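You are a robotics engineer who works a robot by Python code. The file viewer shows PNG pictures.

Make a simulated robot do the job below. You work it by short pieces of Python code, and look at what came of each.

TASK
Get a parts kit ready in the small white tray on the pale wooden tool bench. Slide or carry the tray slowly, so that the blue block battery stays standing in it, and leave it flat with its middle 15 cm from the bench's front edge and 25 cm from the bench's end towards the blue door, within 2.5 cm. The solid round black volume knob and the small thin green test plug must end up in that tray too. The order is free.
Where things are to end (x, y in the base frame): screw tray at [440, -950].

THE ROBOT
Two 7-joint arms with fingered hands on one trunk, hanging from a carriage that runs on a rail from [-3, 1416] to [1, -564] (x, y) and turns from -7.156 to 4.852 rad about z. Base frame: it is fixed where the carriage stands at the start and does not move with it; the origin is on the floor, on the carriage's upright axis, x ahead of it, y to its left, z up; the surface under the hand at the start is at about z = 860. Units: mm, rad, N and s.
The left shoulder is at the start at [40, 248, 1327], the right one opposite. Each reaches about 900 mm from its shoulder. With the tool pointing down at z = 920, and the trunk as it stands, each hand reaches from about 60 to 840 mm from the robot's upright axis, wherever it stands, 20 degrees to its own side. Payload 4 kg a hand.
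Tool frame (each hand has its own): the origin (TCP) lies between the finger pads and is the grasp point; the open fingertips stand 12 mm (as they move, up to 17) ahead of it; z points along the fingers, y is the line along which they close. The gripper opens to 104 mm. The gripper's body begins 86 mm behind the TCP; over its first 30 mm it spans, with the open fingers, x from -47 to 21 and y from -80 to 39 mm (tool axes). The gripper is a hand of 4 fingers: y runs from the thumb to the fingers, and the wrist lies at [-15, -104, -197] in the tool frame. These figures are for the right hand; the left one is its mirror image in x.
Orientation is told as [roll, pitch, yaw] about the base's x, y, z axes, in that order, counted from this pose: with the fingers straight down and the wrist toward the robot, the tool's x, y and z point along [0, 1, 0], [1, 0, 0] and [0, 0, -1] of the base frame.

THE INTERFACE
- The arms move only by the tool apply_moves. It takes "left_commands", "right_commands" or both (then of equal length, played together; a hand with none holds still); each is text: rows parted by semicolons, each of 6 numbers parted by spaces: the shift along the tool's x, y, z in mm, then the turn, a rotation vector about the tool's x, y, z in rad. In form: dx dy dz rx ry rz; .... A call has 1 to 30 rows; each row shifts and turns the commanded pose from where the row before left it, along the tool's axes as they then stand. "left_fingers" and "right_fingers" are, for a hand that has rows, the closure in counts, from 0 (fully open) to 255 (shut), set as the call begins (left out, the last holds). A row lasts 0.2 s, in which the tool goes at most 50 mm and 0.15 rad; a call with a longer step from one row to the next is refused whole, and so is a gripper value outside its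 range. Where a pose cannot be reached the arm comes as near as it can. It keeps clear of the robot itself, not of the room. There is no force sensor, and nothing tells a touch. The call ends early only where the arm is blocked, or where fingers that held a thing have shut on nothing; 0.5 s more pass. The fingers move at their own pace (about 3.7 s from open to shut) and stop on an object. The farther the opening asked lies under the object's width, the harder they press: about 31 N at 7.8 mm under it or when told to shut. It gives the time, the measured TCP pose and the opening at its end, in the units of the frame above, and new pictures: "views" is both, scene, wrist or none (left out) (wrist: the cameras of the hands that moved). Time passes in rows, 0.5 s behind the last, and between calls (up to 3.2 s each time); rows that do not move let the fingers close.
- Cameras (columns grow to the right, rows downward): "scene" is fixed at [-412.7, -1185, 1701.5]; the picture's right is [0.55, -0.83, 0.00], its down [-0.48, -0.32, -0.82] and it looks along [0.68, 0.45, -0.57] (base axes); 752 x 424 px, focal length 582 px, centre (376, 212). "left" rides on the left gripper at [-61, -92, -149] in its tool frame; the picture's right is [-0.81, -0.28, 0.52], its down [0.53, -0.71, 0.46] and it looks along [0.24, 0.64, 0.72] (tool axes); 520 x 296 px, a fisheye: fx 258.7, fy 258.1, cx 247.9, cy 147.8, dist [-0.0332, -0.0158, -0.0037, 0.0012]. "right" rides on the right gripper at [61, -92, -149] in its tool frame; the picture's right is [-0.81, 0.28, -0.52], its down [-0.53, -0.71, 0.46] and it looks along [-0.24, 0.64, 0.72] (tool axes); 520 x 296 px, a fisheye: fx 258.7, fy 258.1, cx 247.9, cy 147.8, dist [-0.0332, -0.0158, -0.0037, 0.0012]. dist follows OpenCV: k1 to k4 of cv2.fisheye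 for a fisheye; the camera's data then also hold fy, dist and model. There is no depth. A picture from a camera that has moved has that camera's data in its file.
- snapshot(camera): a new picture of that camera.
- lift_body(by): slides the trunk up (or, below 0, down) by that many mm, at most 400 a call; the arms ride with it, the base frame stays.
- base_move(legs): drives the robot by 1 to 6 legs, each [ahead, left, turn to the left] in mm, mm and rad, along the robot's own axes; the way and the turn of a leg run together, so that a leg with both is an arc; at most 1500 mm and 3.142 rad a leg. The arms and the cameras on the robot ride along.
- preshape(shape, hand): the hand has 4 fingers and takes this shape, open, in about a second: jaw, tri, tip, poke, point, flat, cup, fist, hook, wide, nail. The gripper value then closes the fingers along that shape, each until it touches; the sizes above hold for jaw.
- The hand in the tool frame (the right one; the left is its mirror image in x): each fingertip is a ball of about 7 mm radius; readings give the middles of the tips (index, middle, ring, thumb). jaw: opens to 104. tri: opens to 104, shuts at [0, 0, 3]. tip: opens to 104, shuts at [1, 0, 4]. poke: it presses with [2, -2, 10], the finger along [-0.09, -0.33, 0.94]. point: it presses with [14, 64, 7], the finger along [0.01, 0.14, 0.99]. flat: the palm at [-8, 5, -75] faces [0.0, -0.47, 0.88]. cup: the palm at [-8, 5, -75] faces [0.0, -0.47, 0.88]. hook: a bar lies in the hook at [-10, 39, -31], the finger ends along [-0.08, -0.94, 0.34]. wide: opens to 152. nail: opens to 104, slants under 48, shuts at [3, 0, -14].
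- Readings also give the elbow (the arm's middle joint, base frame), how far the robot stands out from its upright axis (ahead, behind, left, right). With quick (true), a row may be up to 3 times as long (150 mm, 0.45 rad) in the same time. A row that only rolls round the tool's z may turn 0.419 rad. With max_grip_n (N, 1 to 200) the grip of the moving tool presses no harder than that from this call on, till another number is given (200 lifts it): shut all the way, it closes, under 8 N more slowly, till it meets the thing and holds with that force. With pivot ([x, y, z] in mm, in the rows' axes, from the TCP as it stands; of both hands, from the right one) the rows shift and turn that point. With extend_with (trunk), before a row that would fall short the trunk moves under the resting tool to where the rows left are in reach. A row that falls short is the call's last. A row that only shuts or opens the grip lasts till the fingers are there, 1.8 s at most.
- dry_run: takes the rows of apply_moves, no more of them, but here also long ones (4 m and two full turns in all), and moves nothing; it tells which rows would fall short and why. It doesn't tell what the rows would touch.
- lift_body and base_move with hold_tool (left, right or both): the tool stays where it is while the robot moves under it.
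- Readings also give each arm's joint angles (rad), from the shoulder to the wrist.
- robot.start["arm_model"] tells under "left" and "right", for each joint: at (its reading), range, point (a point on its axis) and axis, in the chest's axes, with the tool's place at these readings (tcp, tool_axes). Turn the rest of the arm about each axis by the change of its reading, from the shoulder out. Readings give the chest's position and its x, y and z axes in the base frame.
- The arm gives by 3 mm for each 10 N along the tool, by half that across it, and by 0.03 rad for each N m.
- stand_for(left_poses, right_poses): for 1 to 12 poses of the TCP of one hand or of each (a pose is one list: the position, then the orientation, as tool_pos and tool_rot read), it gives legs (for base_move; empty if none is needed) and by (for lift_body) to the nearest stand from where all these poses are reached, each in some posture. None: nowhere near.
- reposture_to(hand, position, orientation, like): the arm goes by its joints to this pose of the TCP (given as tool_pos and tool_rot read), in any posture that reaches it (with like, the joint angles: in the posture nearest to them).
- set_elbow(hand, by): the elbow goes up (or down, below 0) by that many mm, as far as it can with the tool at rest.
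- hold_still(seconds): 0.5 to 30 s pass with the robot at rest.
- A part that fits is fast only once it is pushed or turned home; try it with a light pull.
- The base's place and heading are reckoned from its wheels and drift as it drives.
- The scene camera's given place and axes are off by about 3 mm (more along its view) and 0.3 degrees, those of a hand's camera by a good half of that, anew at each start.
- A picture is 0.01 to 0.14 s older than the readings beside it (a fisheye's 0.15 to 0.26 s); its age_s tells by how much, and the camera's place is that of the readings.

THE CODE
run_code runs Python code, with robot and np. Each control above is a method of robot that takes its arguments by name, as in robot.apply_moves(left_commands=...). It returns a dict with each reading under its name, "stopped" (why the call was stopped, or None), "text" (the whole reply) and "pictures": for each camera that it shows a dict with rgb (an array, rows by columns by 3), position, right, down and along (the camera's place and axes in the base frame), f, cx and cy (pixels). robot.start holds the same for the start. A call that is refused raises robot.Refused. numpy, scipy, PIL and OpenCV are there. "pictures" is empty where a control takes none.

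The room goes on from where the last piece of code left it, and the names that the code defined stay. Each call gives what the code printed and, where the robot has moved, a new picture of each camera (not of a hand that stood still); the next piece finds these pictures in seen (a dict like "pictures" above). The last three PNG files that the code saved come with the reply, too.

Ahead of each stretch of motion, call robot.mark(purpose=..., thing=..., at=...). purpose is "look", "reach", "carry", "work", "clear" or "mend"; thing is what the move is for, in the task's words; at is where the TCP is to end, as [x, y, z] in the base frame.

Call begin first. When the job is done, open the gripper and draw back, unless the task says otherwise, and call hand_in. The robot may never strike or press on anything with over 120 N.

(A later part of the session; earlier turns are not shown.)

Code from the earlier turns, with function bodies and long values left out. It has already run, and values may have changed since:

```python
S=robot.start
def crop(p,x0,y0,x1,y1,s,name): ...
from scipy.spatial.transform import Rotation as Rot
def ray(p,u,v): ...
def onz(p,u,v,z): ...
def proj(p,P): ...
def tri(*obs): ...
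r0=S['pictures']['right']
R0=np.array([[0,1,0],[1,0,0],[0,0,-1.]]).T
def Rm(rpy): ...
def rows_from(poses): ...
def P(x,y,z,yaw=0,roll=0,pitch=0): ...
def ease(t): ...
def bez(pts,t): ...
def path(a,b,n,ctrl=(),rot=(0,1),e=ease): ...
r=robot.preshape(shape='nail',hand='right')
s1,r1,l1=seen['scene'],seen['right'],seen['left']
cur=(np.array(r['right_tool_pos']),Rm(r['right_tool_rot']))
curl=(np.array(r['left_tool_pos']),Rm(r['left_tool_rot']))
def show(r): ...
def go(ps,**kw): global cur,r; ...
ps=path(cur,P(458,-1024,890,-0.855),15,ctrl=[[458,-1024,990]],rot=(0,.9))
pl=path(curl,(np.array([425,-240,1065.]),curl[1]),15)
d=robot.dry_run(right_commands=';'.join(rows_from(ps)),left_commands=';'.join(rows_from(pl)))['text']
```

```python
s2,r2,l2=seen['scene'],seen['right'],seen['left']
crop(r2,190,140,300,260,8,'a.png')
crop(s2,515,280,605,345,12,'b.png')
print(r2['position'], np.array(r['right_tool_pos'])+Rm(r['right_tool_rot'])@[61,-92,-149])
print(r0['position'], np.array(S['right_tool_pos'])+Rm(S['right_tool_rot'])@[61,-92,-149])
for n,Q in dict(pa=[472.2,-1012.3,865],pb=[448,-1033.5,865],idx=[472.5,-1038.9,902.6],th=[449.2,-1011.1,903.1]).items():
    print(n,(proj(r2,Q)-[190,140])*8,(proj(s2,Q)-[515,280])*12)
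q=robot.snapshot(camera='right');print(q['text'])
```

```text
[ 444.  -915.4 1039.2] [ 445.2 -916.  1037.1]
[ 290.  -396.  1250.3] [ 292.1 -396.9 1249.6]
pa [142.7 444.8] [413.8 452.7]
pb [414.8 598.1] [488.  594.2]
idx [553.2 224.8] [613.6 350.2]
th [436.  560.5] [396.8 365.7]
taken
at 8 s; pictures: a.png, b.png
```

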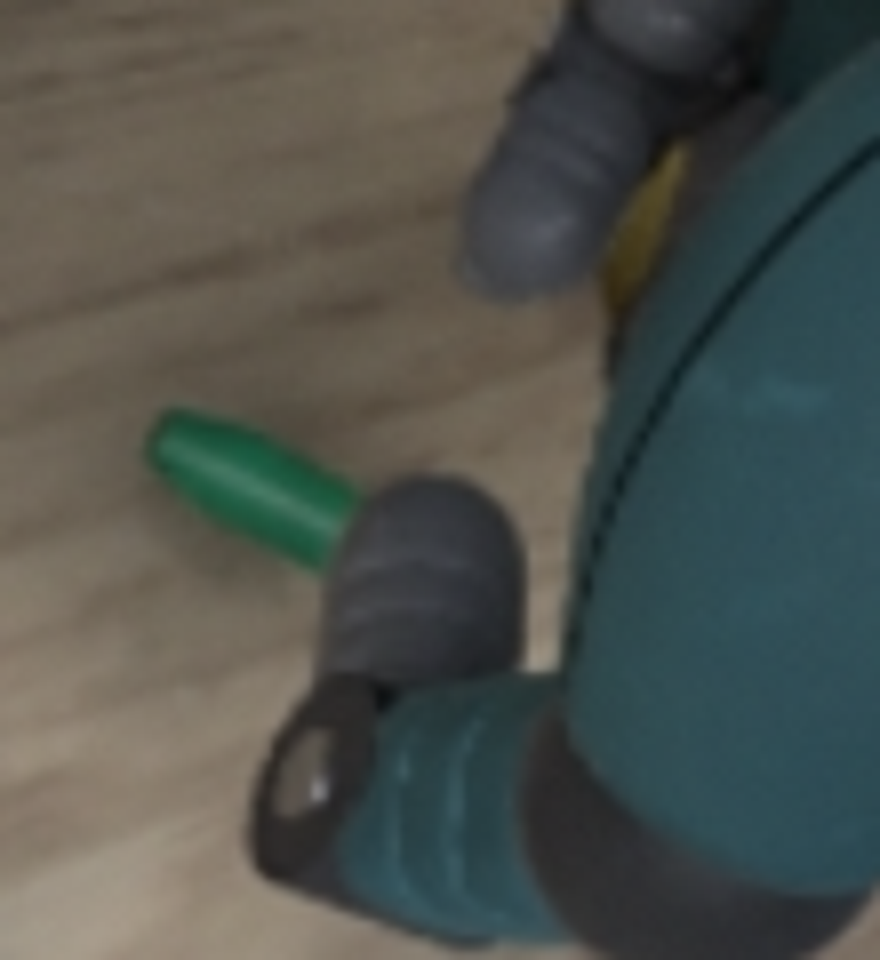

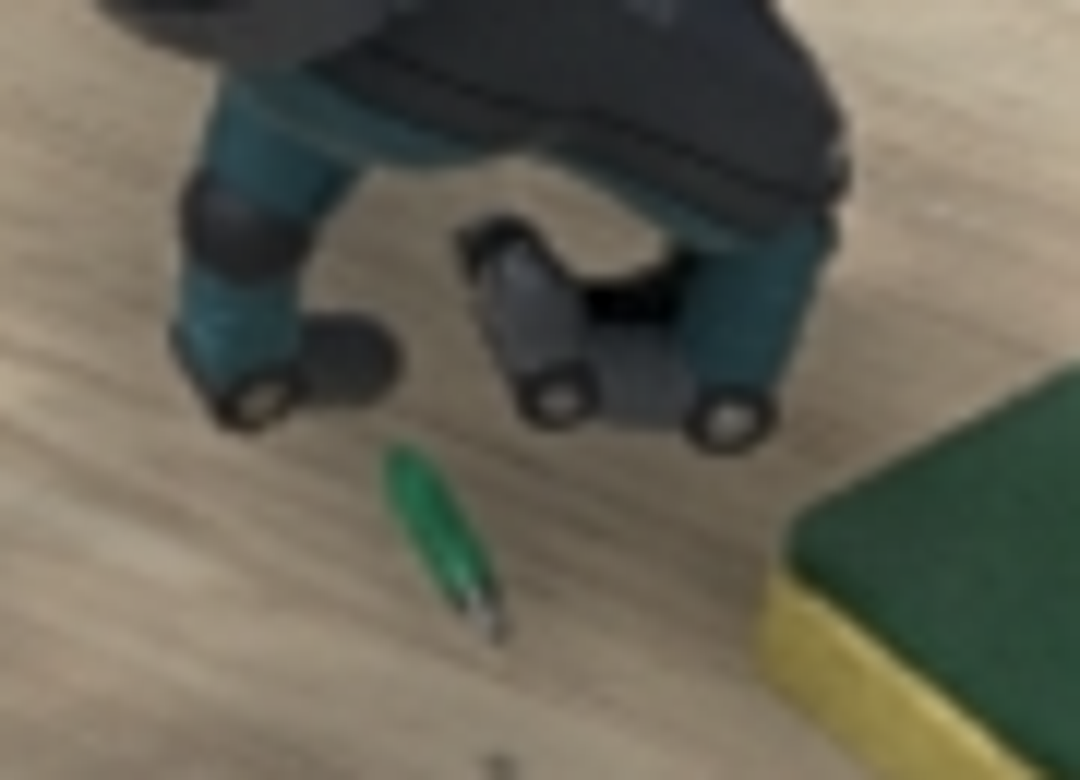

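```python
pm=np.array(r['right_tool_pos']);Rmm=Rm(r['right_tool_rot'])
def ontool(p,u,v,x):
    o,d=ray(p,u,v);o=Rmm.T@(o-pm);d=Rmm.T@d
    q=o+d*(x-o[0])/d[0];return q,pm+Rmm@q
for n,(u,v),x in [('ringPIP',(730,420),-35),('ringDIP',(555,398),-33),('ringtip',(510,270),-25),('thumbtip',(355,360),1.8),('thumbIP',(258,400),-7),('thumbIP',(258,400),-9)]:
    print(n,ontool(s2,515+u/12,280+v/12,x))
print('thumbIP',ontool(r2,190+303/8,140+780/8,10))
print('thumbtip',ontool(r2,190+440/8,140+560/8,1.8),'idx',ontool(r2,190+530/8,140+232/8,1.1))
print((proj(s2,[436.1,-1037.0,943.3])-[515,280])*12)
print(tri((r2,190+158/8,140+435/8),(r1,195+333/14,195+168/14)), tri((r2,190+158/8,140+435/8),(r1,195+333/14,195+168/14),(s2,515+400/12,280+445/12)))
print(onz(r2,190+158/8,140+435/8,865),onz(r2,190+342/8,140+535/8,865))
```

```text
ringPIP (array([-35. ,  18.7, -34.1]), array([  445.4, -1062.7,   922.5]))
ringDIP (array([-33. , -10.1, -40.6]), array([  428. , -1039.7,   929. ]))
ringtip (array([-25. , -17.9, -61.1]), array([  428.9, -1028.5,   949.4]))
thumbtip (array([  1.8, -25.1, -17. ]), array([  444.4, -1005.6,   905.2]))
thumbIP (array([ -7. , -44.8, -19.2]), array([ 424.8, -996.4,  907.5]))
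thumbIP (array([ -9. , -45.9, -21.3]), array([ 422.6, -996.9,  909.6]))
thumbIP (array([ 10. , -43.7, -24.3]), array([ 438.3, -986.1,  912.6]))
thumbtip (array([  1.8, -18. , -15.6]), array([  449.1, -1010.9,   903.8])) idx (array([ 1.1, 20. , -9.7]), array([  473.5, -1040. ,   898. ]))
[572.9 293.4]
(array([  471.8, -1012.4,   867. ]), [0.8, 0.8]) (array([  471. , -1011.4,   867.9]), [1.6, 0.3, 1.4])
[  472.6 -1014.3   865. ] [  456.8 -1028.8   865. ]
at 8 s; pictures: none, as the robot has not moved
```

```python
go(path(cur,(cur[0]+[-0.3,0.8,-35.5],cur[1]),6))
```

```text
stopped None t 9.2
right_tool_pos [457.7, -1024.3, 865.4]
right_tool_rot [0.0, -0.003, -0.854]
right_gripper_width 22.3
right_fingertips [[1.1, 18.5, -14.3], [-9.2, -4.8, -47.2], [-25.2, -6.8, -55.0], [1.8, -17.7, -14.8]]
right_joint angles [-1.161, 2.334, 0.021, 1.728, 0.524, -0.609, 2.56]
right_elbow [246.6, -975.7, 1386.4]
chest position [-0.0, -485.9, 1326.8]
tips base [[470.7, -1037.5, 879.8], [447.5, -1026.6, 912.6], [434.1, -1035.6, 920.4], [447.4, -1009.7, 880.1]]
at 9 s; pictures: scene, right
```

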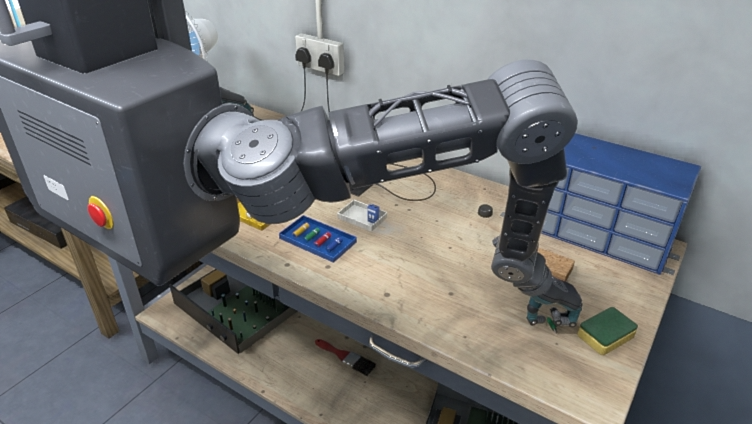

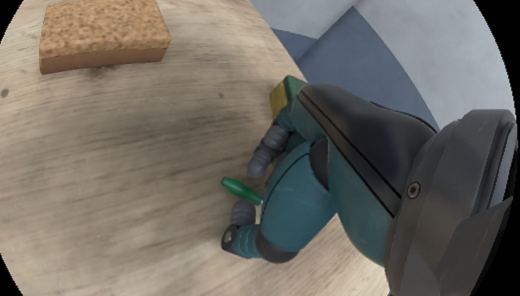

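```python
print(r['text'])
s3,r3=seen['scene'],seen['right']
print(r3['position'],r2['position'])
crop(r3,190,60,320,260,5,'a.png')
crop(s3,515,280,645,360,10,'b.png')
```

```text
clock: 9.2
left_tool_pos: [425.7, -238.4, 1064.3]
left_tool_rot: [0.0, 0.0, -0.026]
left_gripper_width: 103.6
left_shape: jaw
left_fingertips: [[-6.2, 57.9, 3.0], [11.1, 58.8, 4.5], [27.3, 59.7, 0.3], [-0.4, -58.5, 2.2]]
left_joint angles: [-0.003, 0.483, -0.033, 2.47, 0.363, -1.738, 0.396]
left_elbow: [78.4, -88.4, 1038.3]
right_tool_pos: [457.7, -1024.3, 865.4]
right_tool_rot: [0.0, -0.003, -0.854]
right_gripper_width: 22.3
right_shape: nail
right_fingertips: [[1.1, 18.5, -14.3], [-9.2, -4.8, -47.2], [-25.2, -6.8, -55.0], [1.8, -17.7, -14.8]]
right_joint angles: [-1.161, 2.334, 0.021, 1.728, 0.524, -0.609, 2.56]
right_elbow: [246.6, -975.7, 1386.4]
right hand out of reach, approached as far as the arm can: row 5 (row 5: joint 1 at its end (1 is at the shoulder); short by 8.0 mm and 0.0 rad)
right joints allow a turn about the tool's z of: [0.0, -0.873]
trunk travel left (down, up): [-449.0, 314.0]
robot x, y, heading: [-4.6, -485.1, -0.021]
stands out: [518.0, 94.0, 471.0, 582.0]
chest position: [-0.0, -485.9, 1326.8]
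chest axes: [[0.9997, -0.0253, 0.0001], [0.0253, 0.9997, 0.0], [-0.0001, 0.0, 1.0]]
[ 442.4 -913.9 1014.6] [ 444.  -915.4 1039.2]
at 9 s; pictures: a.png, b.png
```

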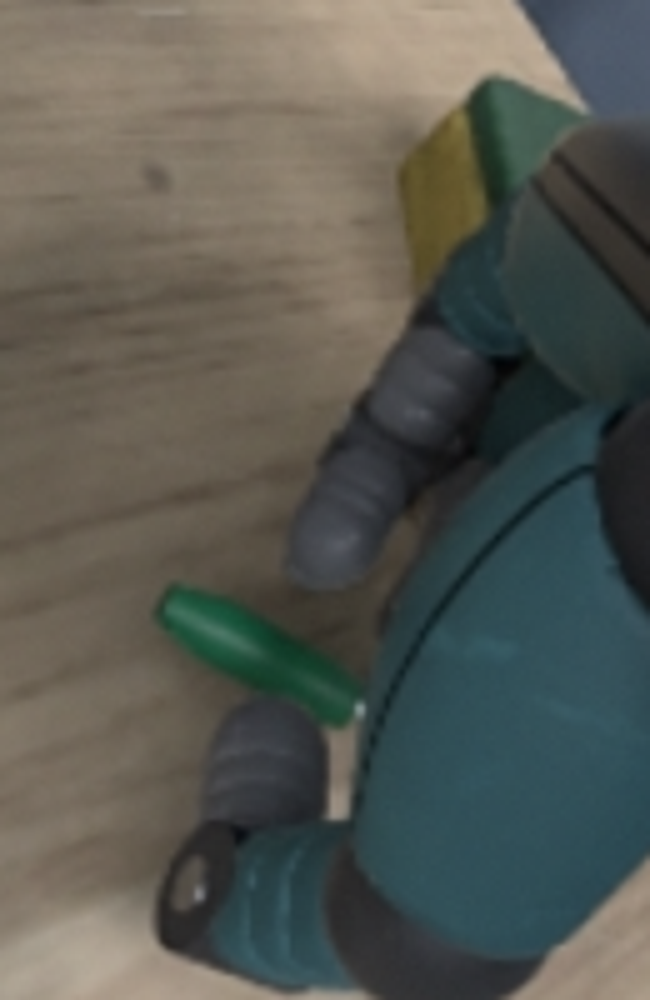

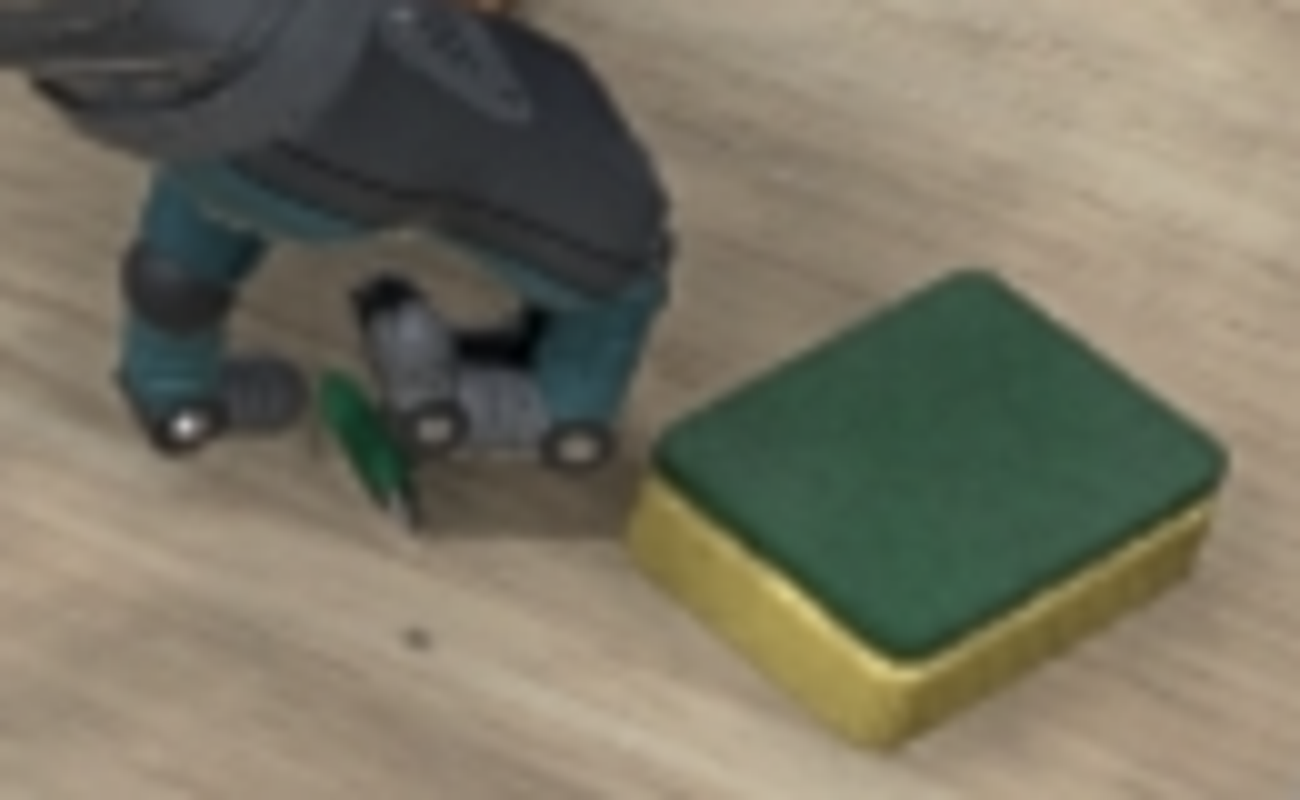

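```python
from scipy.optimize import least_squares
AM=S['arm_model']['right']
lo,hi=np.array(AM['range']).T
def fk(q):
    R=np.eye(3);t=np.zeros(3);pts=[]
    for i in range(7):
        p=np.array(AM['point'][i]);a=np.array(AM['axis'][i]);pts.append(R@p+t)
        Ri=Rot.from_rotvec(a/np.linalg.norm(a)*(q[i]-AM['at'][i])).as_matrix()
        t=R@(p-Ri@p)+t;R=R@Ri
    return R@np.array(AM['tcp'])+t,R@np.array(AM['tool_axes']).T,pts
C=np.array(r['chest position']);CA=np.array(r['chest axes']).T
q0=np.array(r['right_joint angles'])
p,R,pts=fk(q0);print(C+CA@p,C+CA@pts[3])
def ik(pose,ez,dz,q):
    c=C+[0,0,dz]
    def f(q):
        p,R,pts=fk(q)
        return np.r_[c+CA@p-pose[0],200*Rot.from_matrix((CA@R).T@pose[1]).as_rotvec(),0.2*(pts[3][2]-ez)]
    s=least_squares(f,q);return s.x,s.cost
for nm,pose in dict(plug=P(459,-1025,854,-.855),goal=P(440,-950,875,0),knob=P(738,-749,878,.6),tray=P(573,-485,874,.1),trayk=P(545,-490,880,.9)).items():
  for dz in (0,-60,-120):
    q=q0.copy();print(nm,dz)
    for ez in (100,50,0,-50,-100,-150,-200):
        q_,c=ik(pose,ez,dz,q)
        if c<1:
            q=q_;print('   ',ez,np.round(q,2).tolist(),'margin',round(float(np.min(np.minimum(q-lo,hi-q))),2))
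```

```text
[  456.4 -1024.3   863.7] [ 246.2 -974.6 1388.2]
plug 0
    50 [-1.21, 2.31, 0.07, 1.69, 0.53, -0.61, 2.53] margin -0.05
    0 [-1.38, 1.98, 0.5, 1.69, 0.55, -0.78, 2.1] margin -0.23
    -50 [-1.96, 1.82, 1.24, 1.7, 0.51, -0.89, 1.84] margin -0.81
    -100 [-2.76, 1.85, 2.2, 1.7, 0.45, -0.98, 1.63] margin -1.61
    -150 [-3.13, 2.01, 2.7, 1.7, 0.37, -1.06, 1.43] margin -1.98
    -200 [-3.25, 2.21, 2.98, 1.69, 0.28, -1.12, 1.22] margin -2.1
plug -60
    100 [-0.96, 2.31, -0.06, 1.82, 0.63, -0.61, 2.41] margin 0.19
    50 [-1.0, 1.99, 0.2, 1.82, 0.66, -0.79, 2.05] margin 0.15
    0 [-1.29, 1.78, 0.64, 1.82, 0.63, -0.92, 1.82] margin -0.14
    -50 [-2.42, 1.71, 1.89, 1.82, 0.58, -1.02, 1.64] margin -1.26
    -100 [-3.1, 1.85, 2.7, 1.82, 0.51, -1.11, 1.47] margin -1.95
    -150 [-3.26, 2.03, 2.98, 1.82, 0.43, -1.19, 1.3] margin -2.11
    -200 [-3.29, 2.23, 3.15, 1.82, 0.33, -1.26, 1.12] margin -2.14
plug -120
    100 [-0.67, 2.06, -0.04, 1.92, 0.8, -0.78, 1.98] margin 0.48
    50 [-0.7, 1.84, 0.12, 1.92, 0.77, -0.92, 1.79] margin 0.45
    0 [-1.09, 1.66, 0.63, 1.92, 0.72, -1.05, 1.63] margin 0.06
    -50 [-3.06, 1.69, 2.71, 1.92, 0.65, -1.15, 1.49] margin -1.91
    -100 [-3.29, 1.86, 3.04, 1.92, 0.58, -1.24, 1.34] margin -2.14
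    -150 [-3.3, 2.04, 3.17, 1.92, 0.49, -1.33, 1.19] margin -2.15
    -200 [-3.28, 2.24, 3.27, 1.92, 0.38, -1.41, 1.03] margin -2.12
goal 0
    50 [-1.03, 2.04, 0.05, 1.85, -0.17, -0.31, 2.18] margin 0.12
    0 [-1.22, 1.77, 0.42, 1.85, 0.38, -0.34, 1.38] margin -0.07
    -50 [-2.75, 1.67, 2.09, 1.85, 0.64, -0.45, 0.91] margin -1.6
    -100 [-3.42, 1.85, 2.89, 1.85, 0.75, -0.57, 0.61] margin -2.26
    -150 [-3.5, 2.04, 3.1, 1.85, 0.78, -0.7, 0.38] margin -2.35
    -200 [-3.49, 2.25, 3.23, 1.85, 0.76, -0.83, 0.18] margin -2.34
goal -60
    100 [-0.7, 2.09, -0.19, 1.97, 0.01, -0.27, 2.05] margin 0.45
    50 [-0.59, 1.83, -0.13, 1.97, 0.58, -0.35, 1.27] margin 0.55
    0 [-0.34, 1.63, -0.26, 1.97, 0.78, -0.47, 0.89] margin 0.55
    -50 [-0.62, 1.43, 0.14, 1.97, 0.85, -0.6, 0.65] margin 0.53
    -100 [-0.51, 1.25, 0.14, 1.97, 0.87, -0.73, 0.47] margin 0.55
    -150 [-0.44, 1.07, 0.18, 1.97, 0.85, -0.86, 0.31] margin 0.55
    -200 [-0.36, 0.87, 0.24, 1.97, 0.8, -1.0, 0.16] margin 0.55
goal -120
    100 [-0.27, 1.96, -0.37, 2.06, 0.82, -0.33, 1.13] margin 0.46
    50 [0.05, 1.77, -0.57, 2.06, 0.97, -0.48, 0.83] margin 0.46
    0 [1.18, 1.67, -1.59, 2.06, 1.0, -0.62, 0.65] margin 0.46
    -50 [2.26, 1.77, -2.57, 2.06, 1.0, -0.76, 0.52] margin -0.0
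    -100 [2.55, 1.92, -2.76, 2.06, 0.97, -0.89, 0.39] margin -0.19
    -150 [2.7, 2.09, -2.8, 2.06, 0.92, -1.03, 0.28] margin -0.23
    -200 [2.81, 2.27, -2.79, 2.06, 0.86, -1.17, 0.15] margin -0.23
knob 0
knob -60
    -50 [-1.68, 2.76, 0.96, 0.64, -0.58, 0.58, 2.34] margin -0.52
    -100 [-1.92, 2.7, 1.73, 0.64, -1.4, 0.75, 2.53] margin -0.77
    -150 [-2.15, 2.84, 2.56, 0.64, -2.12, 0.98, 2.47] margin -0.99
knob -120
    0 [-1.5, 2.7, 0.85, 0.81, -0.57, 0.58, 2.44] margin -0.35
    -50 [-1.73, 2.62, 1.45, 0.81, -1.23, 0.74, 2.64] margin -0.58
    -100 [-1.96, 2.65, 2.02, 0.81, -1.71, 0.92, 2.67] margin -0.8
    -150 [-2.16, 2.83, 2.69, 0.81, -2.26, 1.15, 2.55] margin -1.0
tray 0
    50 [-1.31, 3.49, 0.28, 1.42, 0.92, -0.4, 2.37] margin -0.92
    0 [-1.5, 3.13, 0.7, 1.42, 0.85, -0.69, 1.91] margin -0.57
    -50 [-1.67, 2.97, 0.97, 1.42, 0.73, -0.85, 1.69] margin -0.52
    -100 [-1.86, 2.88, 1.23, 1.42, 0.61, -0.96, 1.51] margin -0.7
    -150 [-2.05, 2.84, 1.5, 1.42, 0.48, -1.06, 1.33] margin -0.9
    -200 [-2.27, 2.86, 1.79, 1.42, 0.34, -1.13, 1.13] margin -1.11
tray -60
    100 [-1.15, 3.42, 0.37, 1.54, 1.04, -0.41, 2.22] margin -0.86
    50 [-1.35, 3.1, 0.72, 1.54, 0.95, -0.71, 1.87] margin -0.53
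    0 [-1.52, 2.95, 0.96, 1.54, 0.85, -0.88, 1.68] margin -0.38
    -50 [-1.69, 2.85, 1.19, 1.54, 0.74, -1.0, 1.52] margin -0.54
    -100 [-1.88, 2.81, 1.42, 1.54, 0.63, -1.11, 1.37] margin -0.73
    -150 [-2.07, 2.8, 1.67, 1.54, 0.5, -1.2, 1.21] margin -0.92
    -200 [-2.28, 2.85, 1.93, 1.54, 0.35, -1.28, 1.03] margin -1.13
tray -120
    100 [-1.19, 3.09, 0.73, 1.63, 1.1, -0.7, 1.8] margin -0.52
    50 [-1.36, 2.93, 0.95, 1.63, 0.98, -0.88, 1.65] margin -0.37
    0 [-1.53, 2.84, 1.16, 1.63, 0.88, -1.03, 1.52] margin -0.38
    -50 [-1.71, 2.79, 1.38, 1.63, 0.77, -1.15, 1.39] margin -0.56
    -100 [-1.9, 2.77, 1.6, 1.63, 0.65, -1.25, 1.26] margin -0.75
    -150 [-2.09, 2.8, 1.83, 1.63, 0.51, -1.35, 1.11] margin -0.94
    -200 [-2.29, 2.87, 2.07, 1.63, 0.35, -1.43, 0.94] margin -1.14
trayk 0
    50 [-1.33, 3.22, 0.37, 1.47, -0.94, -0.16, 3.27] margin -0.65
    0 [-1.5, 2.93, 0.73, 1.47, 1.0, -0.18, 0.94] margin -0.37
    -50 [-1.68, 2.79, 1.01, 1.47, 1.12, -0.37, 0.56] margin -0.53
    -100 [-1.88, 2.71, 1.3, 1.47, 1.08, -0.53, 0.37] margin -0.72
    -150 [-2.09, 2.68, 1.59, 1.47, 0.99, -0.68, 0.21] margin -0.94
    -200 [-2.31, 2.72, 1.9, 1.47, 0.89, -0.84, 0.05] margin -1.16
trayk -60
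    100 [-1.17, 3.18, 0.41, 1.58, -1.05, -0.11, 3.4] margin -0.62
    50 [-1.34, 2.91, 0.72, 1.58, 1.22, -0.2, 0.81] margin -0.34
    0 [-1.52, 2.76, 0.98, 1.58, 1.23, -0.39, 0.57] margin -0.36
    -50 [-1.7, 2.68, 1.23, 1.58, 1.16, -0.56, 0.43] margin -0.55
    -100 [-1.9, 2.64, 1.49, 1.58, 1.08, -0.71, 0.31] margin -0.75
    -150 [-2.11, 2.65, 1.76, 1.58, 0.99, -0.86, 0.18] margin -0.96
    -200 [-2.33, 2.71, 2.04, 1.58, 0.87, -1.01, 0.04] margin -1.17
trayk -120
    100 [-1.18, 2.9, 0.7, 1.67, 1.52, -0.21, 0.6] margin -0.34
    50 [-1.35, 2.75, 0.94, 1.67, 1.39, -0.41, 0.52] margin -0.2
    0 [-1.53, 2.66, 1.18, 1.67, 1.29, -0.58, 0.44] margin -0.38
    -50 [-1.72, 2.61, 1.42, 1.67, 1.2, -0.74, 0.35] margin -0.57
    -100 [-1.93, 2.61, 1.67, 1.67, 1.1, -0.88, 0.26] margin -0.77
    -150 [-2.13, 2.65, 1.92, 1.67, 0.99, -1.03, 0.16] margin -0.98
    -200 [-2.33, 2.74, 2.18, 1.67, 0.86, -1.18, 0.03] margin -1.18
at 9 s; pictures: none, as the robot has not moved
```

```python
robot.mark(purpose='reach',thing='green test plug',at=[459,-1025,853])
r=robot.lift_body(by=-110,hold_tool='right');print(r['text'])
cur=(np.array(r['right_tool_pos']),Rm(r['right_tool_rot']))
print(robot.dry_run(right_commands=';'.join(rows_from(path(cur,P(459,-1025,852,-.855),3))))['text'])
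```

```text
clock: 11.4
left_tool_pos: [425.4, -238.9, 954.0]
left_tool_rot: [0.0, 0.0, -0.026]
left_gripper_width: 103.6
left_shape: jaw
left_fingertips: [[-6.2, 57.9, 3.0], [11.1, 58.8, 4.5], [27.3, 59.7, 0.3], [-0.4, -58.5, 2.2]]
left_joint angles: [-0.002, 0.489, -0.035, 2.47, 0.367, -1.738, 0.403]
left_elbow: [82.0, -88.3, 929.5]
right_tool_pos: [458.0, -1022.6, 865.4]
right_tool_rot: [-0.002, -0.003, -0.852]
right_gripper_width: 22.3
right_shape: nail
right_fingertips: [[1.1, 18.5, -14.3], [-9.2, -4.8, -47.2], [-25.2, -6.8, -55.0], [1.8, -17.7, -14.8]]
right_joint angles: [-0.75, 2.454, -0.229, 1.93, 0.723, -0.525, 2.429]
right_elbow: [219.4, -951.0, 1374.5]
trunk travel left (down, up): [-339.0, 424.0]
robot x, y, heading: [-4.6, -485.1, -0.021]
stands out: [518.0, 94.0, 473.0, 582.0]
chest position: [2.1, -485.6, 1217.3]
chest axes: [[0.9997, -0.0253, 0.0], [0.0253, 0.9997, 0.0], [0.0, 0.0, 1.0]]
every row is in reach
right fingertips at the last pose, as now bent (base frame): [[472.0, -1038.0, 865.0], [450.0, -1029.0, 898.0], [435.0, -1037.0, 906.0], [449.0, -1011.0, 866.0]]
at 11 s; pictures: scene, left
```

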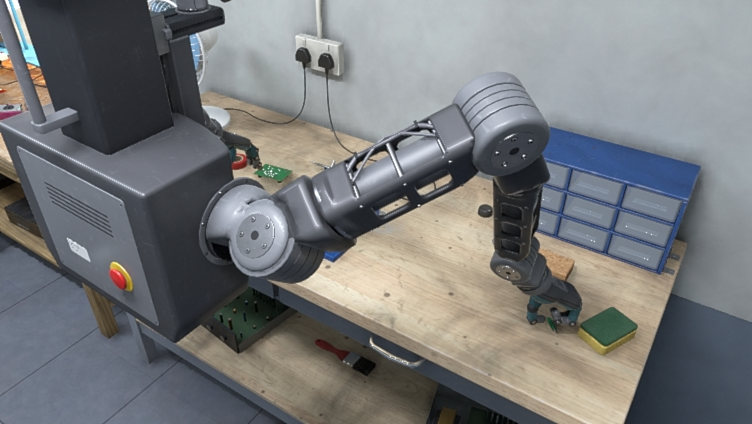

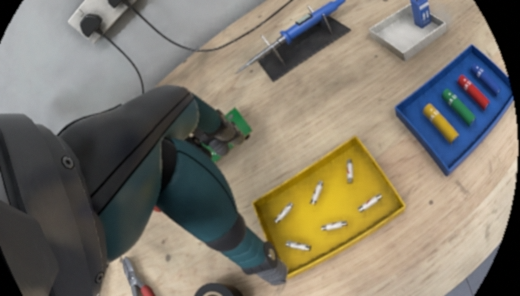

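```python
r4=robot.snapshot(camera='right')['pictures']['right']
def green_axis(p,box,z):
    x0,y0,x1,y1=box;a=p['rgb'][y0:y1,x0:x1].astype(int)
    m=(a[...,1]>a[...,0]+25)&(a[...,1]>a[...,2]+12)
    v,u=np.nonzero(m);Q=np.array([onz(p,x0+i+.5,y0+j+.5,z) for i,j in zip(u,v)])
    c=Q.mean(0);w=np.linalg.svd(Q-c)[2][0];return c,np.degrees(np.arctan(w[1]/w[0])),len(Q)
print(green_axis(r3,(200,160,280,220),866),green_axis(r4,(200,160,280,220),866))
c=green_axis(r4,(200,160,280,220),866)[0]
if np.linalg.norm(c[:2]-[460.5,-1024.5])<3:
    go(path(cur,P(c[0]-1.5,c[1]-1,853,-.855),3))
```

```text
(array([  461.7, -1023.4,   866. ]), np.float64(43.698549717275164), 453) (array([  462. , -1022.9,   866. ]), np.float64(44.09531872756748), 413)
stopped None t 12.6
right_tool_pos [460.5, -1025.4, 852.1]
right_tool_rot [-0.001, 0.006, -0.853]
right_gripper_width 21.3
right_fingertips [[3.6, 17.3, -13.5], [-9.2, -4.8, -47.2], [-25.2, -6.8, -55.0], [1.8, -17.7, -14.8]]
right_joint angles [-0.775, 2.361, -0.168, 1.897, 0.752, -0.571, 2.323]
right_elbow [207.3, -972.3, 1361.6]
chest position [2.2, -485.7, 1217.1]
tips base [[474.7, -1036.1, 865.5], [450.6, -1028.0, 899.3], [437.3, -1037.1, 907.2], [450.3, -1010.9, 867.0]]
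at 13 s; pictures: scene, right
```

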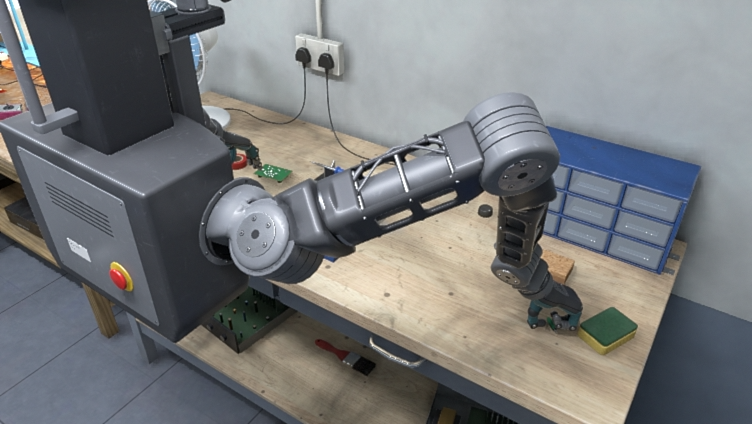

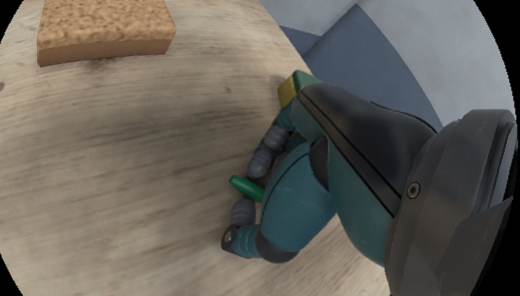

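```python
go([cur,cur],right_fingers=255,max_grip_n=5)
if 4<r['right_gripper_width']<12:
    robot.mark(purpose='carry',thing='green test plug',at=[573,-485,875])
    go([(cur[0]+[0,0,8*i],cur[1]) for i in range(6)])
```

```text
stopped None t 14.3
right_tool_pos [460.8, -1025.0, 852.2]
right_tool_rot [0.002, 0.007, -0.853]
right_gripper_width 4.5
right_fingertips [[4.0, 7.1, -14.7], [-8.2, -4.2, -50.9], [-25.3, -7.0, -58.9], [3.2, -13.7, -15.3]]
right_joint angles [-0.773, 2.361, -0.168, 1.897, 0.754, -0.569, 2.321]
right_elbow [209.6, -971.1, 1358.1]
chest position [2.3, -485.6, 1217.1]
tips base [[468.5, -1027.8, 866.9], [452.0, -1027.6, 903.1], [437.3, -1036.8, 911.1], [454.2, -1012.7, 867.6]]
stopped None t 15.8
right_tool_pos [460.3, -1025.7, 892.2]
right_tool_rot [0.0, 0.007, -0.853]
right_gripper_width 3.4
right_fingertips [[3.9, 7.0, -13.5], [-8.1, -2.2, -57.2], [-25.0, -4.8, -64.5], [2.9, -13.2, -14.9]]
right_joint angles [-0.614, 2.32, -0.197, 1.946, 0.888, -0.607, 2.126]
right_elbow [178.5, -978.6, 1378.9]
chest position [1.6, -485.9, 1217.1]
tips base [[467.9, -1028.5, 905.7], [453.0, -1029.7, 949.4], [438.6, -1038.9, 956.7], [453.9, -1013.9, 907.2]]
at 16 s; pictures: scene, right
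```

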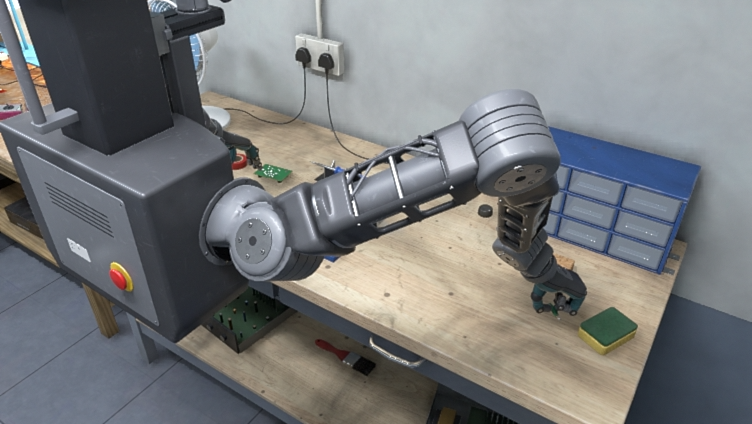

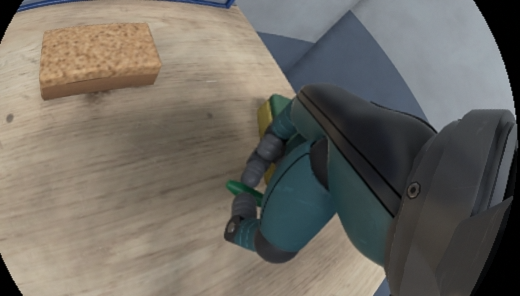

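```python
r5=seen['right'];crop(r5,200,130,300,260,7,'a.png')
crop(seen['scene'],515,270,605,345,10,'b.png')
print('tray by r1',[onz(r1,u/7,10+v/7,879) for u,v in [(262,108),(428,213),(265,345),(112,226)]])
print('tray by l1',[onz(l1,225+u/10,120+v/10,879) for u,v in [(115,445),(560,130),(735,420),(235,745)]])
ps=path(cur,P(574,-481,925,.1),20,ctrl=[[480,-950,980],[570,-520,985]],rot=(0,.9))
print([p[0].round().tolist() for p in ps])
print(robot.dry_run(right_commands=';'.join(rows_from(ps+path(ps[-1],P(574,-481,872,.1),6)[1:])))['text'])
```

```text
tray by r1 [array([ 584.5, -461.9,  879. ]), array([ 586.1, -560.6,  879. ]), array([ 515.4, -559.9,  879. ]), array([ 514.7, -461.6,  879. ])]
tray by l1 [array([ 588.4, -455.8,  879. ]), array([ 591.3, -556.6,  879. ]), array([ 519.5, -558.3,  879. ]), array([ 518.2, -457.6,  879. ])]
[[461.0, -1024.0, 893.0], [461.0, -1021.0, 896.0], [463.0, -1012.0, 904.0], [467.0, -997.0, 914.0], [472.0, -975.0, 924.0], [478.0, -947.0, 934.0], [486.0, -914.0, 943.0], [494.0, -878.0, 950.0], [502.0, -839.0, 956.0], [511.0, -798.0, 960.0], [520.0, -756.0, 963.0], [528.0, -714.0, 965.0], [537.0, -672.0, 965.0], [545.0, -633.0, 963.0], [553.0, -596.0, 960.0], [559.0, -562.0, 956.0], [565.0, -533.0, 950.0], [569.0, -510.0, 943.0], [572.0, -493.0, 936.0], [574.0, -484.0, 928.0], [574.0, -481.0, 925.0]]
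right hand would fall short: row 14, 15, 16, 17, 18, 19, 20, 22, 23, 24, 25 (row 14: joint 1, 2 at its end (1 is at the shoulder); short by 5.0 mm and 0.0 rad; another posture of the arm reaches the last pose; with extend_with the robot looks for a place from which the rows are in reach)
right fingertips at the last pose, as now bent (base frame): [[581.0, -477.0, 887.0], [573.0, -491.0, 930.0], [572.0, -508.0, 937.0], [562.0, -480.0, 889.0]]
at 16 s; pictures: scene, a.png, b.png
```

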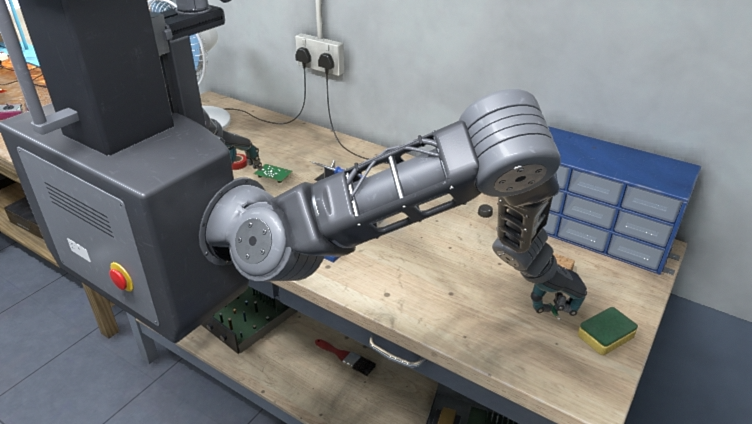

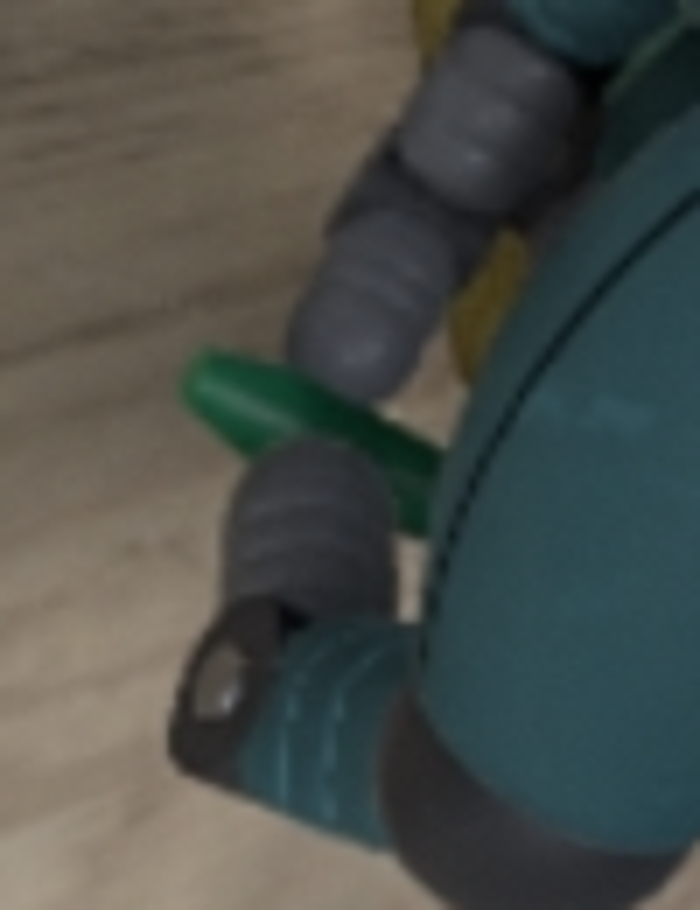

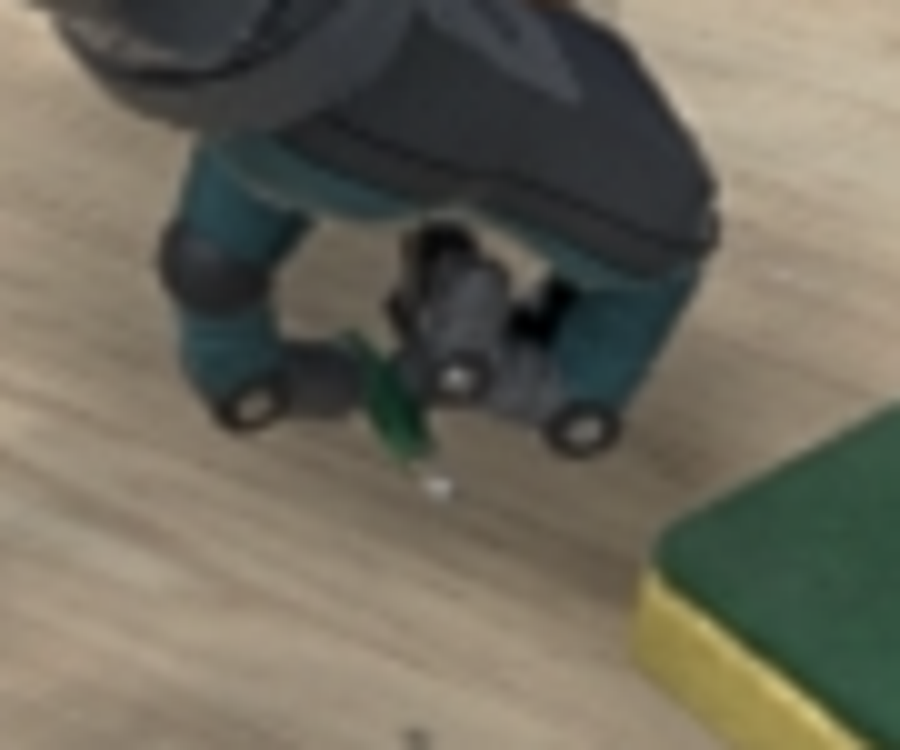

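```python
def dry(ps):
    return robot.dry_run(right_commands=';'.join(rows_from(ps)))['text'].split('\n')[0]
end=P(574,-484,925,.1)
for ctrl,rot,n in [([[440,-1000,1000],[500,-600,1000]],(0,.9),24),([[400,-1000,1000],[450,-650,1000]],(0,.9),24),([[440,-1000,1000],[500,-600,1000]],(0,.4),24),([[400,-1020,1000],[430,-700,1000]],(0,.4),26),([[460,-1025,1020],[520,-600,980]],(0,.4),26)]:
    ps=path(cur,end,n,ctrl=ctrl,rot=rot)
    print(ctrl,rot,dry(ps+[P(574,-484,872,.1)])[:150])
C=np.array(r['chest position']);q0=np.array(r['right_joint angles'])
def ikb(pose,ez,q,w=0.2):
    def f(q):
        p,R,pts=fk(q)
        return np.r_[C+CA@p-pose[0],200*Rot.from_matrix((CA@R).T@pose[1]).as_rotvec(),w*(pts[3][2]-ez)]
    s=least_squares(f,np.clip(q,lo+1e-3,hi-1e-3),bounds=(lo,hi));return s.x,s.cost
q=q0.copy()
for ez in range(160,-260,-20):
    q,c=ikb(cur,ez,q);print(ez,np.round(q,2).tolist(),round(c,2),(C+CA@fk(q)[2][3]).round())
```

```text
[[440, -1000, 1000], [500, -600, 1000]] (0, 0.9) right hand would fall short: row 18, 19, 20, 21, 22, 23, 24, 25 (row 18: joint 1, 2 at its end (1 is at the shoulder); short by 29.0 mm and 0.035 rad;
[[400, -1000, 1000], [450, -650, 1000]] (0, 0.9) right hand would fall short: row 18, 19, 20, 21, 22, 23, 24, 25 (row 18: joint 1, 2 at its end (1 is at the shoulder); short by 27.0 mm and 0.035 rad;
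[[440, -1000, 1000], [500, -600, 1000]] (0, 0.4) right hand would fall short: row 18, 19, 20, 21, 22, 23, 24, 25 (row 18: joint 1, 2 at its end (1 is at the shoulder); short by 20.0 mm and 0.0 rad; a
[[400, -1020, 1000], [430, -700, 1000]] (0, 0.4) right hand would fall short: row 19, 20, 21, 22, 23, 24, 25, 26, 27 (row 19: joint 1, 2 at its end (1 is at the shoulder); short by 6.0 mm and 0.0 rad
[[460, -1025, 1020], [520, -600, 980]] (0, 0.4) right hand would fall short: row 19, 20, 21, 22, 23, 24, 25, 26, 27 (row 19: joint 1, 2 at its end (1 is at the shoulder); short by 9.0 mm and 0.0 rad
160 [-0.61, 2.32, -0.2, 1.96, 0.87, -0.62, 2.14] 0.0 [ 177. -981. 1377.]
140 [-0.57, 2.2, -0.15, 1.96, 0.88, -0.71, 2.02] 0.0 [  155. -1004.  1357.]
120 [-0.55, 2.09, -0.11, 1.96, 0.87, -0.78, 1.93] 0.0 [  137. -1021.  1337.]
100 [-0.53, 2.0, -0.07, 1.96, 0.86, -0.85, 1.86] 0.0 [  122. -1033.  1317.]
80 [-0.52, 1.92, -0.03, 1.96, 0.85, -0.91, 1.79] 0.0 [  108. -1043.  1297.]
60 [-0.51, 1.84, 0.01, 1.96, 0.83, -0.96, 1.73] 0.0 [   97. -1050.  1277.]
40 [-0.53, 1.76, 0.07, 1.96, 0.81, -1.01, 1.67] 0.0 [   86. -1055.  1257.]
20 [-0.58, 1.69, 0.17, 1.96, 0.78, -1.06, 1.61] 0.0 [   77. -1058.  1237.]
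0 [-0.84, 1.62, 0.47, 1.96, 0.76, -1.11, 1.56] 0.0 [   68. -1059.  1217.]
-20 [-1.15, 1.6, 0.79, 1.96, 0.75, -1.12, 1.54] 3.6 [   65. -1060.  1210.]
-40 [-1.15, 1.6, 0.79, 1.96, 0.75, -1.12, 1.54] 22.03 [   64. -1060.  1210.]
-60 [-1.15, 1.59, 0.79, 1.96, 0.75, -1.12, 1.54] 56.11 [   63. -1060.  1209.]
-80 [-1.15, 1.59, 0.79, 1.97, 0.74, -1.12, 1.54] 105.82 [   62. -1060.  1209.]
-100 [-1.15, 1.59, 0.79, 1.97, 0.74, -1.11, 1.54] 171.18 [   61. -1060.  1209.]
-120 [-1.15, 1.58, 0.79, 1.97, 0.74, -1.11, 1.54] 252.17 [   60. -1060.  1208.]
-140 [-1.15, 1.58, 0.8, 1.97, 0.74, -1.11, 1.53] 348.8 [   59. -1060.  1208.]
-160 [-1.15, 1.58, 0.8, 1.97, 0.74, -1.11, 1.53] 461.07 [   58. -1060.  1207.]
-180 [-1.15, 1.57, 0.8, 1.97, 0.73, -1.11, 1.53] 588.99 [   57. -1060.  1207.]
-200 [-0.11, 0.9, 0.17, 1.96, 0.4, -1.48, 0.99] 0.0 [  37. -993. 1017.]
-220 [-0.08, 0.81, 0.2, 1.96, 0.35, -1.51, 0.91] 0.0 [  41. -976.  997.]
-240 [-0.06, 0.72, 0.24, 1.96, 0.28, -1.54, 0.83] 0.0 [  46. -955.  977.]
at 16 s; pictures: scene
```

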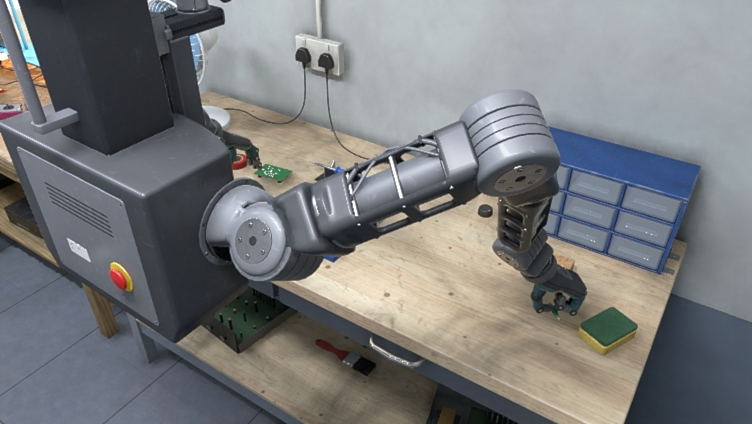

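```python
mid=P(478,-950,975,-.6)
ps1=path(cur,mid,6,ctrl=[[462,-1020,950]])
print(dry(ps1))
qm,c=ikb(mid,170,q0);print(qm.round(2).tolist(),c)
end=P(574,-484,950,.1)
for ez in (-100,-150,-200,-250):
    qe,c=ikb(end,ez,np.array([1.0,0.6,-1.0,1.6,0.5,-1.2,1.0]))
    print(ez,np.round(qe,2).tolist(),round(c,2),(C+CA@fk(qe)[2][3]).round())
    for nm,qa in (('now',q0),('mid',qm)):
        print('  ',nm,[(C+CA@fk(qa+(qe-qa)*t)[0]).round().astype(int).tolist() for t in np.linspace(0,1,9)])
```

```text
every row is in reach
[-0.34, 2.21, -0.1, 2.1, 1.05, -0.74, 1.69] 3.413630599066459e-26
-100 [1.23, 0.37, -1.36, 1.69, 0.67, -1.41, 1.16] 0.0 [ 330. -831. 1117.]
   now [[462, -1025, 892], [434, -1088, 896], [413, -1097, 862], [419, -1053, 815], [455, -965, 782], [505, -848, 780], [550, -719, 815], [575, -593, 877], [574, -484, 950]]
   mid [[478, -950, 975], [466, -1002, 964], [461, -1010, 928], [473, -975, 885], [501, -901, 854], [536, -801, 846], [564, -690, 865], [577, -581, 902], [574, -484, 950]]
-150 [1.04, 0.31, -1.15, 1.69, 0.52, -1.51, 1.01] 0.0 [ 314. -815. 1067.]
   now [[462, -1025, 892], [436, -1084, 893], [416, -1095, 861], [420, -1057, 815], [451, -976, 780], [499, -865, 774], [546, -736, 804], [575, -606, 868], [574, -484, 950]]
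   mid [[478, -950, 975], [469, -1000, 963], [464, -1012, 928], [474, -982, 884], [499, -915, 851], [533, -820, 839], [562, -709, 854], [578, -594, 894], [574, -484, 950]]
-200 [0.85, 0.2, -0.92, 1.69, 0.33, -1.59, 0.83] 0.0 [ 288. -782. 1017.]
   now [[462, -1025, 892], [439, -1079, 889], [421, -1091, 856], [423, -1057, 811], [451, -981, 774], [495, -874, 765], [542, -747, 793], [573, -613, 858], [574, -484, 950]]
   mid [[478, -950, 975], [472, -997, 961], [468, -1011, 926], [477, -986, 882], [499, -924, 846], [531, -833, 830], [561, -722, 843], [579, -602, 885], [574, -484, 950]]
-250 [0.61, -0.04, -0.62, 1.69, 0.01, -1.64, 0.52] 0.0 [ 243. -709.  967.]
   now [[462, -1025, 892], [443, -1072, 882], [428, -1081, 846], [431, -1049, 801], [455, -978, 764], [495, -874, 752], [540, -748, 779], [572, -614, 847], [574, -484, 950]]
   mid [[478, -950, 975], [477, -992, 958], [477, -1006, 922], [485, -984, 877], [506, -928, 838], [534, -840, 819], [562, -729, 830], [579, -606, 874], [574, -484, 950]]
at 16 s; pictures: scene
```

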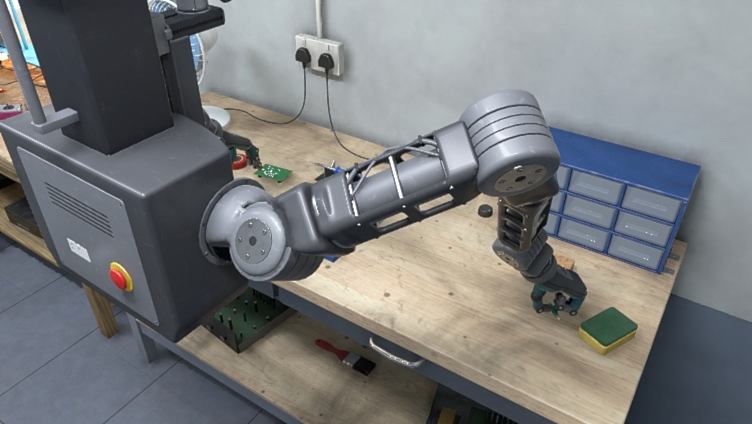

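```python
def sing_err(pose):
    def f(x):
        q=np.r_[-0.3,np.pi/2,x];p,R,pts=fk(q)
        return np.r_[C+CA@p-pose[0],2000*Rot.from_matrix((CA@R).T@pose[1]).as_rotvec()]
    s=least_squares(f,[0,2,.8,-1.1,1.5]);return s.fun[:3].round(1),s.x.round(2).tolist()
full=path(cur,P(574,-484,925,.1),60,ctrl=[[465,-1000,990],[570,-520,985]],rot=(0,.9),e=lambda t:t)
for p in full[:16]: print(p[0].round(),round(Rot.from_matrix(p[1]@R0.T).as_euler('xyz')[2],2),sing_err(p))
for z in (920,950,980): print(z,sing_err(P(460,-1025,z,-.855)),sing_err(P(455,-1000,z,-.8)))
```

```text
[  461. -1024.   893.] -0.85 (array([-6.8, -2.2,  2.5]), [-0.05, 1.98, 0.74, -1.13, 1.52])
[  461. -1020.   902.] -0.85 (array([-5.8, -2. ,  1.9]), [-0.02, 1.99, 0.76, -1.15, 1.51])
[  462. -1015.   910.] -0.85 (array([-6.1, -2.2,  1.9]), [-0.0, 2.01, 0.77, -1.18, 1.51])
[  464. -1008.   916.] -0.85 (array([-7.4, -2.7,  2.1]), [0.01, 2.02, 0.77, -1.2, 1.51])
[  466. -1000.   922.] -0.84 (array([-9.3, -3.6,  2.5]), [0.03, 2.04, 0.78, -1.22, 1.5])
[ 467. -992.  927.] -0.83 (array([-11.6,  -4.8,   3. ]), [0.04, 2.06, 0.78, -1.23, 1.5])
[ 469. -983.  931.] -0.82 (array([-14.2,  -6.2,   3.5]), [0.05, 2.08, 0.79, -1.25, 1.5])
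[ 471. -975.  935.] -0.81 (array([-17. ,  -7.7,   4. ]), [0.07, 2.1, 0.79, -1.26, 1.5])
[ 473. -966.  938.] -0.8 (array([-19.9,  -9.5,   4.5]), [0.07, 2.12, 0.79, -1.27, 1.5])
[ 475. -957.  941.] -0.78 (array([-23. , -11.5,   5. ]), [0.08, 2.14, 0.8, -1.28, 1.49])
[ 477. -948.  944.] -0.77 (array([-26.1, -13.6,   5.5]), [0.09, 2.16, 0.8, -1.29, 1.49])
[ 479. -938.  946.] -0.75 (array([-29.3, -15.9,   5.9]), [0.1, 2.17, 0.8, -1.3, 1.49])
[ 481. -929.  949.] -0.73 (array([-32.5, -18.4,   6.3]), [0.1, 2.19, 0.8, -1.3, 1.48])
[ 483. -920.  951.] -0.72 (array([-35.8, -21. ,   6.8]), [0.11, 2.21, 0.81, -1.3, 1.47])
[ 485. -911.  953.] -0.7 (array([-39. , -23.7,   7.2]), [0.12, 2.22, 0.81, -1.31, 1.47])
[ 487. -901.  954.] -0.67 (array([-42.3, -26.5,   7.5]), [0.12, 2.24, 0.81, -1.31, 1.46])
920 (array([ 0.9,  0.3, -0.3]), [0.02, 1.98, 0.79, -1.18, 1.48]) (array([ 2. ,  0.8, -0.6]), [0.01, 2.05, 0.77, -1.19, 1.48])
950 (array([ 7.2,  2.3, -1.4]), [0.1, 1.99, 0.84, -1.24, 1.43]) (array([ 8.1,  3.2, -1.6]), [0.1, 2.05, 0.83, -1.25, 1.43])
980 (array([11.3,  3.7, -1.3]), [0.19, 1.99, 0.89, -1.3, 1.38]) (array([12.2,  4.8, -1.4]), [0.18, 2.06, 0.88, -1.31, 1.39])
at 16 s; pictures: none, as the robot has not moved
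```

```python
robot.mark(purpose='carry',thing='green test plug',at=[574,-484,875])
ps=path(cur,P(459,-1021,919,-.85),3);print(dry(ps))
go(ps)
r=robot.set_elbow(hand='right',by=-300);print(r['text'])
cur=(np.array(r['right_tool_pos']),Rm(r['right_tool_rot']))
ps=path(cur,P(574,-484,925,.1),20,ctrl=[[480,-930,975],[570,-520,980]],rot=(0,.9))
print(dry(ps+path(ps[-1],P(574,-484,872,.1),6)[1:]))
```

```text
every row is in reach
stopped None t 16.9
right_tool_pos [459.2, -1023.0, 917.6]
right_tool_rot [0.002, 0.007, -0.853]
right_gripper_width 3.4
right_fingertips [[3.9, 7.0, -13.5], [-8.1, -2.2, -57.2], [-25.0, -4.8, -64.5], [2.9, -13.2, -14.9]]
right_joint angles [-0.506, 2.297, -0.222, 1.984, 0.962, -0.642, 2.019]
right_elbow [157.9, -986.5, 1385.9]
chest position [0.8, -486.1, 1218.0]
tips base [[466.8, -1025.8, 931.1], [451.8, -1027.0, 974.8], [437.4, -1036.3, 982.1], [452.7, -1011.2, 932.6]]
clock: 18.8
left_tool_pos: [425.9, -239.2, 954.9]
left_tool_rot: [0.0, 0.001, -0.026]
left_gripper_width: 103.6
left_shape: jaw
left_fingertips: [[-6.2, 57.9, 3.0], [11.1, 58.8, 4.5], [27.3, 59.7, 0.3], [-0.4, -58.5, 2.2]]
left_joint angles: [-0.005, 0.489, -0.035, 2.468, 0.367, -1.735, 0.401]
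left_elbow: [76.3, -88.2, 930.4]
right_tool_pos: [459.3, -1023.0, 918.0]
right_tool_rot: [0.002, 0.007, -0.853]
right_gripper_width: 3.5
right_shape: nail
right_fingertips: [[3.9, 7.0, -13.5], [-8.1, -2.2, -57.2], [-25.0, -4.8, -64.5], [2.9, -13.2, -14.9]]
right_joint angles: [-0.276, 1.578, -0.01, 1.984, 0.796, -1.173, 1.482]
right_elbow: [55.5, -1061.2, 1212.8]
right hand out of reach, approached as far as the arm can: row 1
trunk travel left (down, up): [-339.0, 424.0]
robot x, y, heading: [-4.6, -485.1, -0.021]
stands out: [515.0, 94.0, 473.0, 638.0]
chest position: [0.8, -486.0, 1218.0]
chest axes: [[0.9997, -0.0252, 0.0], [0.0252, 0.9997, 0.0], [0.0, 0.0, 1.0]]
every row is in reach
at 19 s; pictures: scene, right
```

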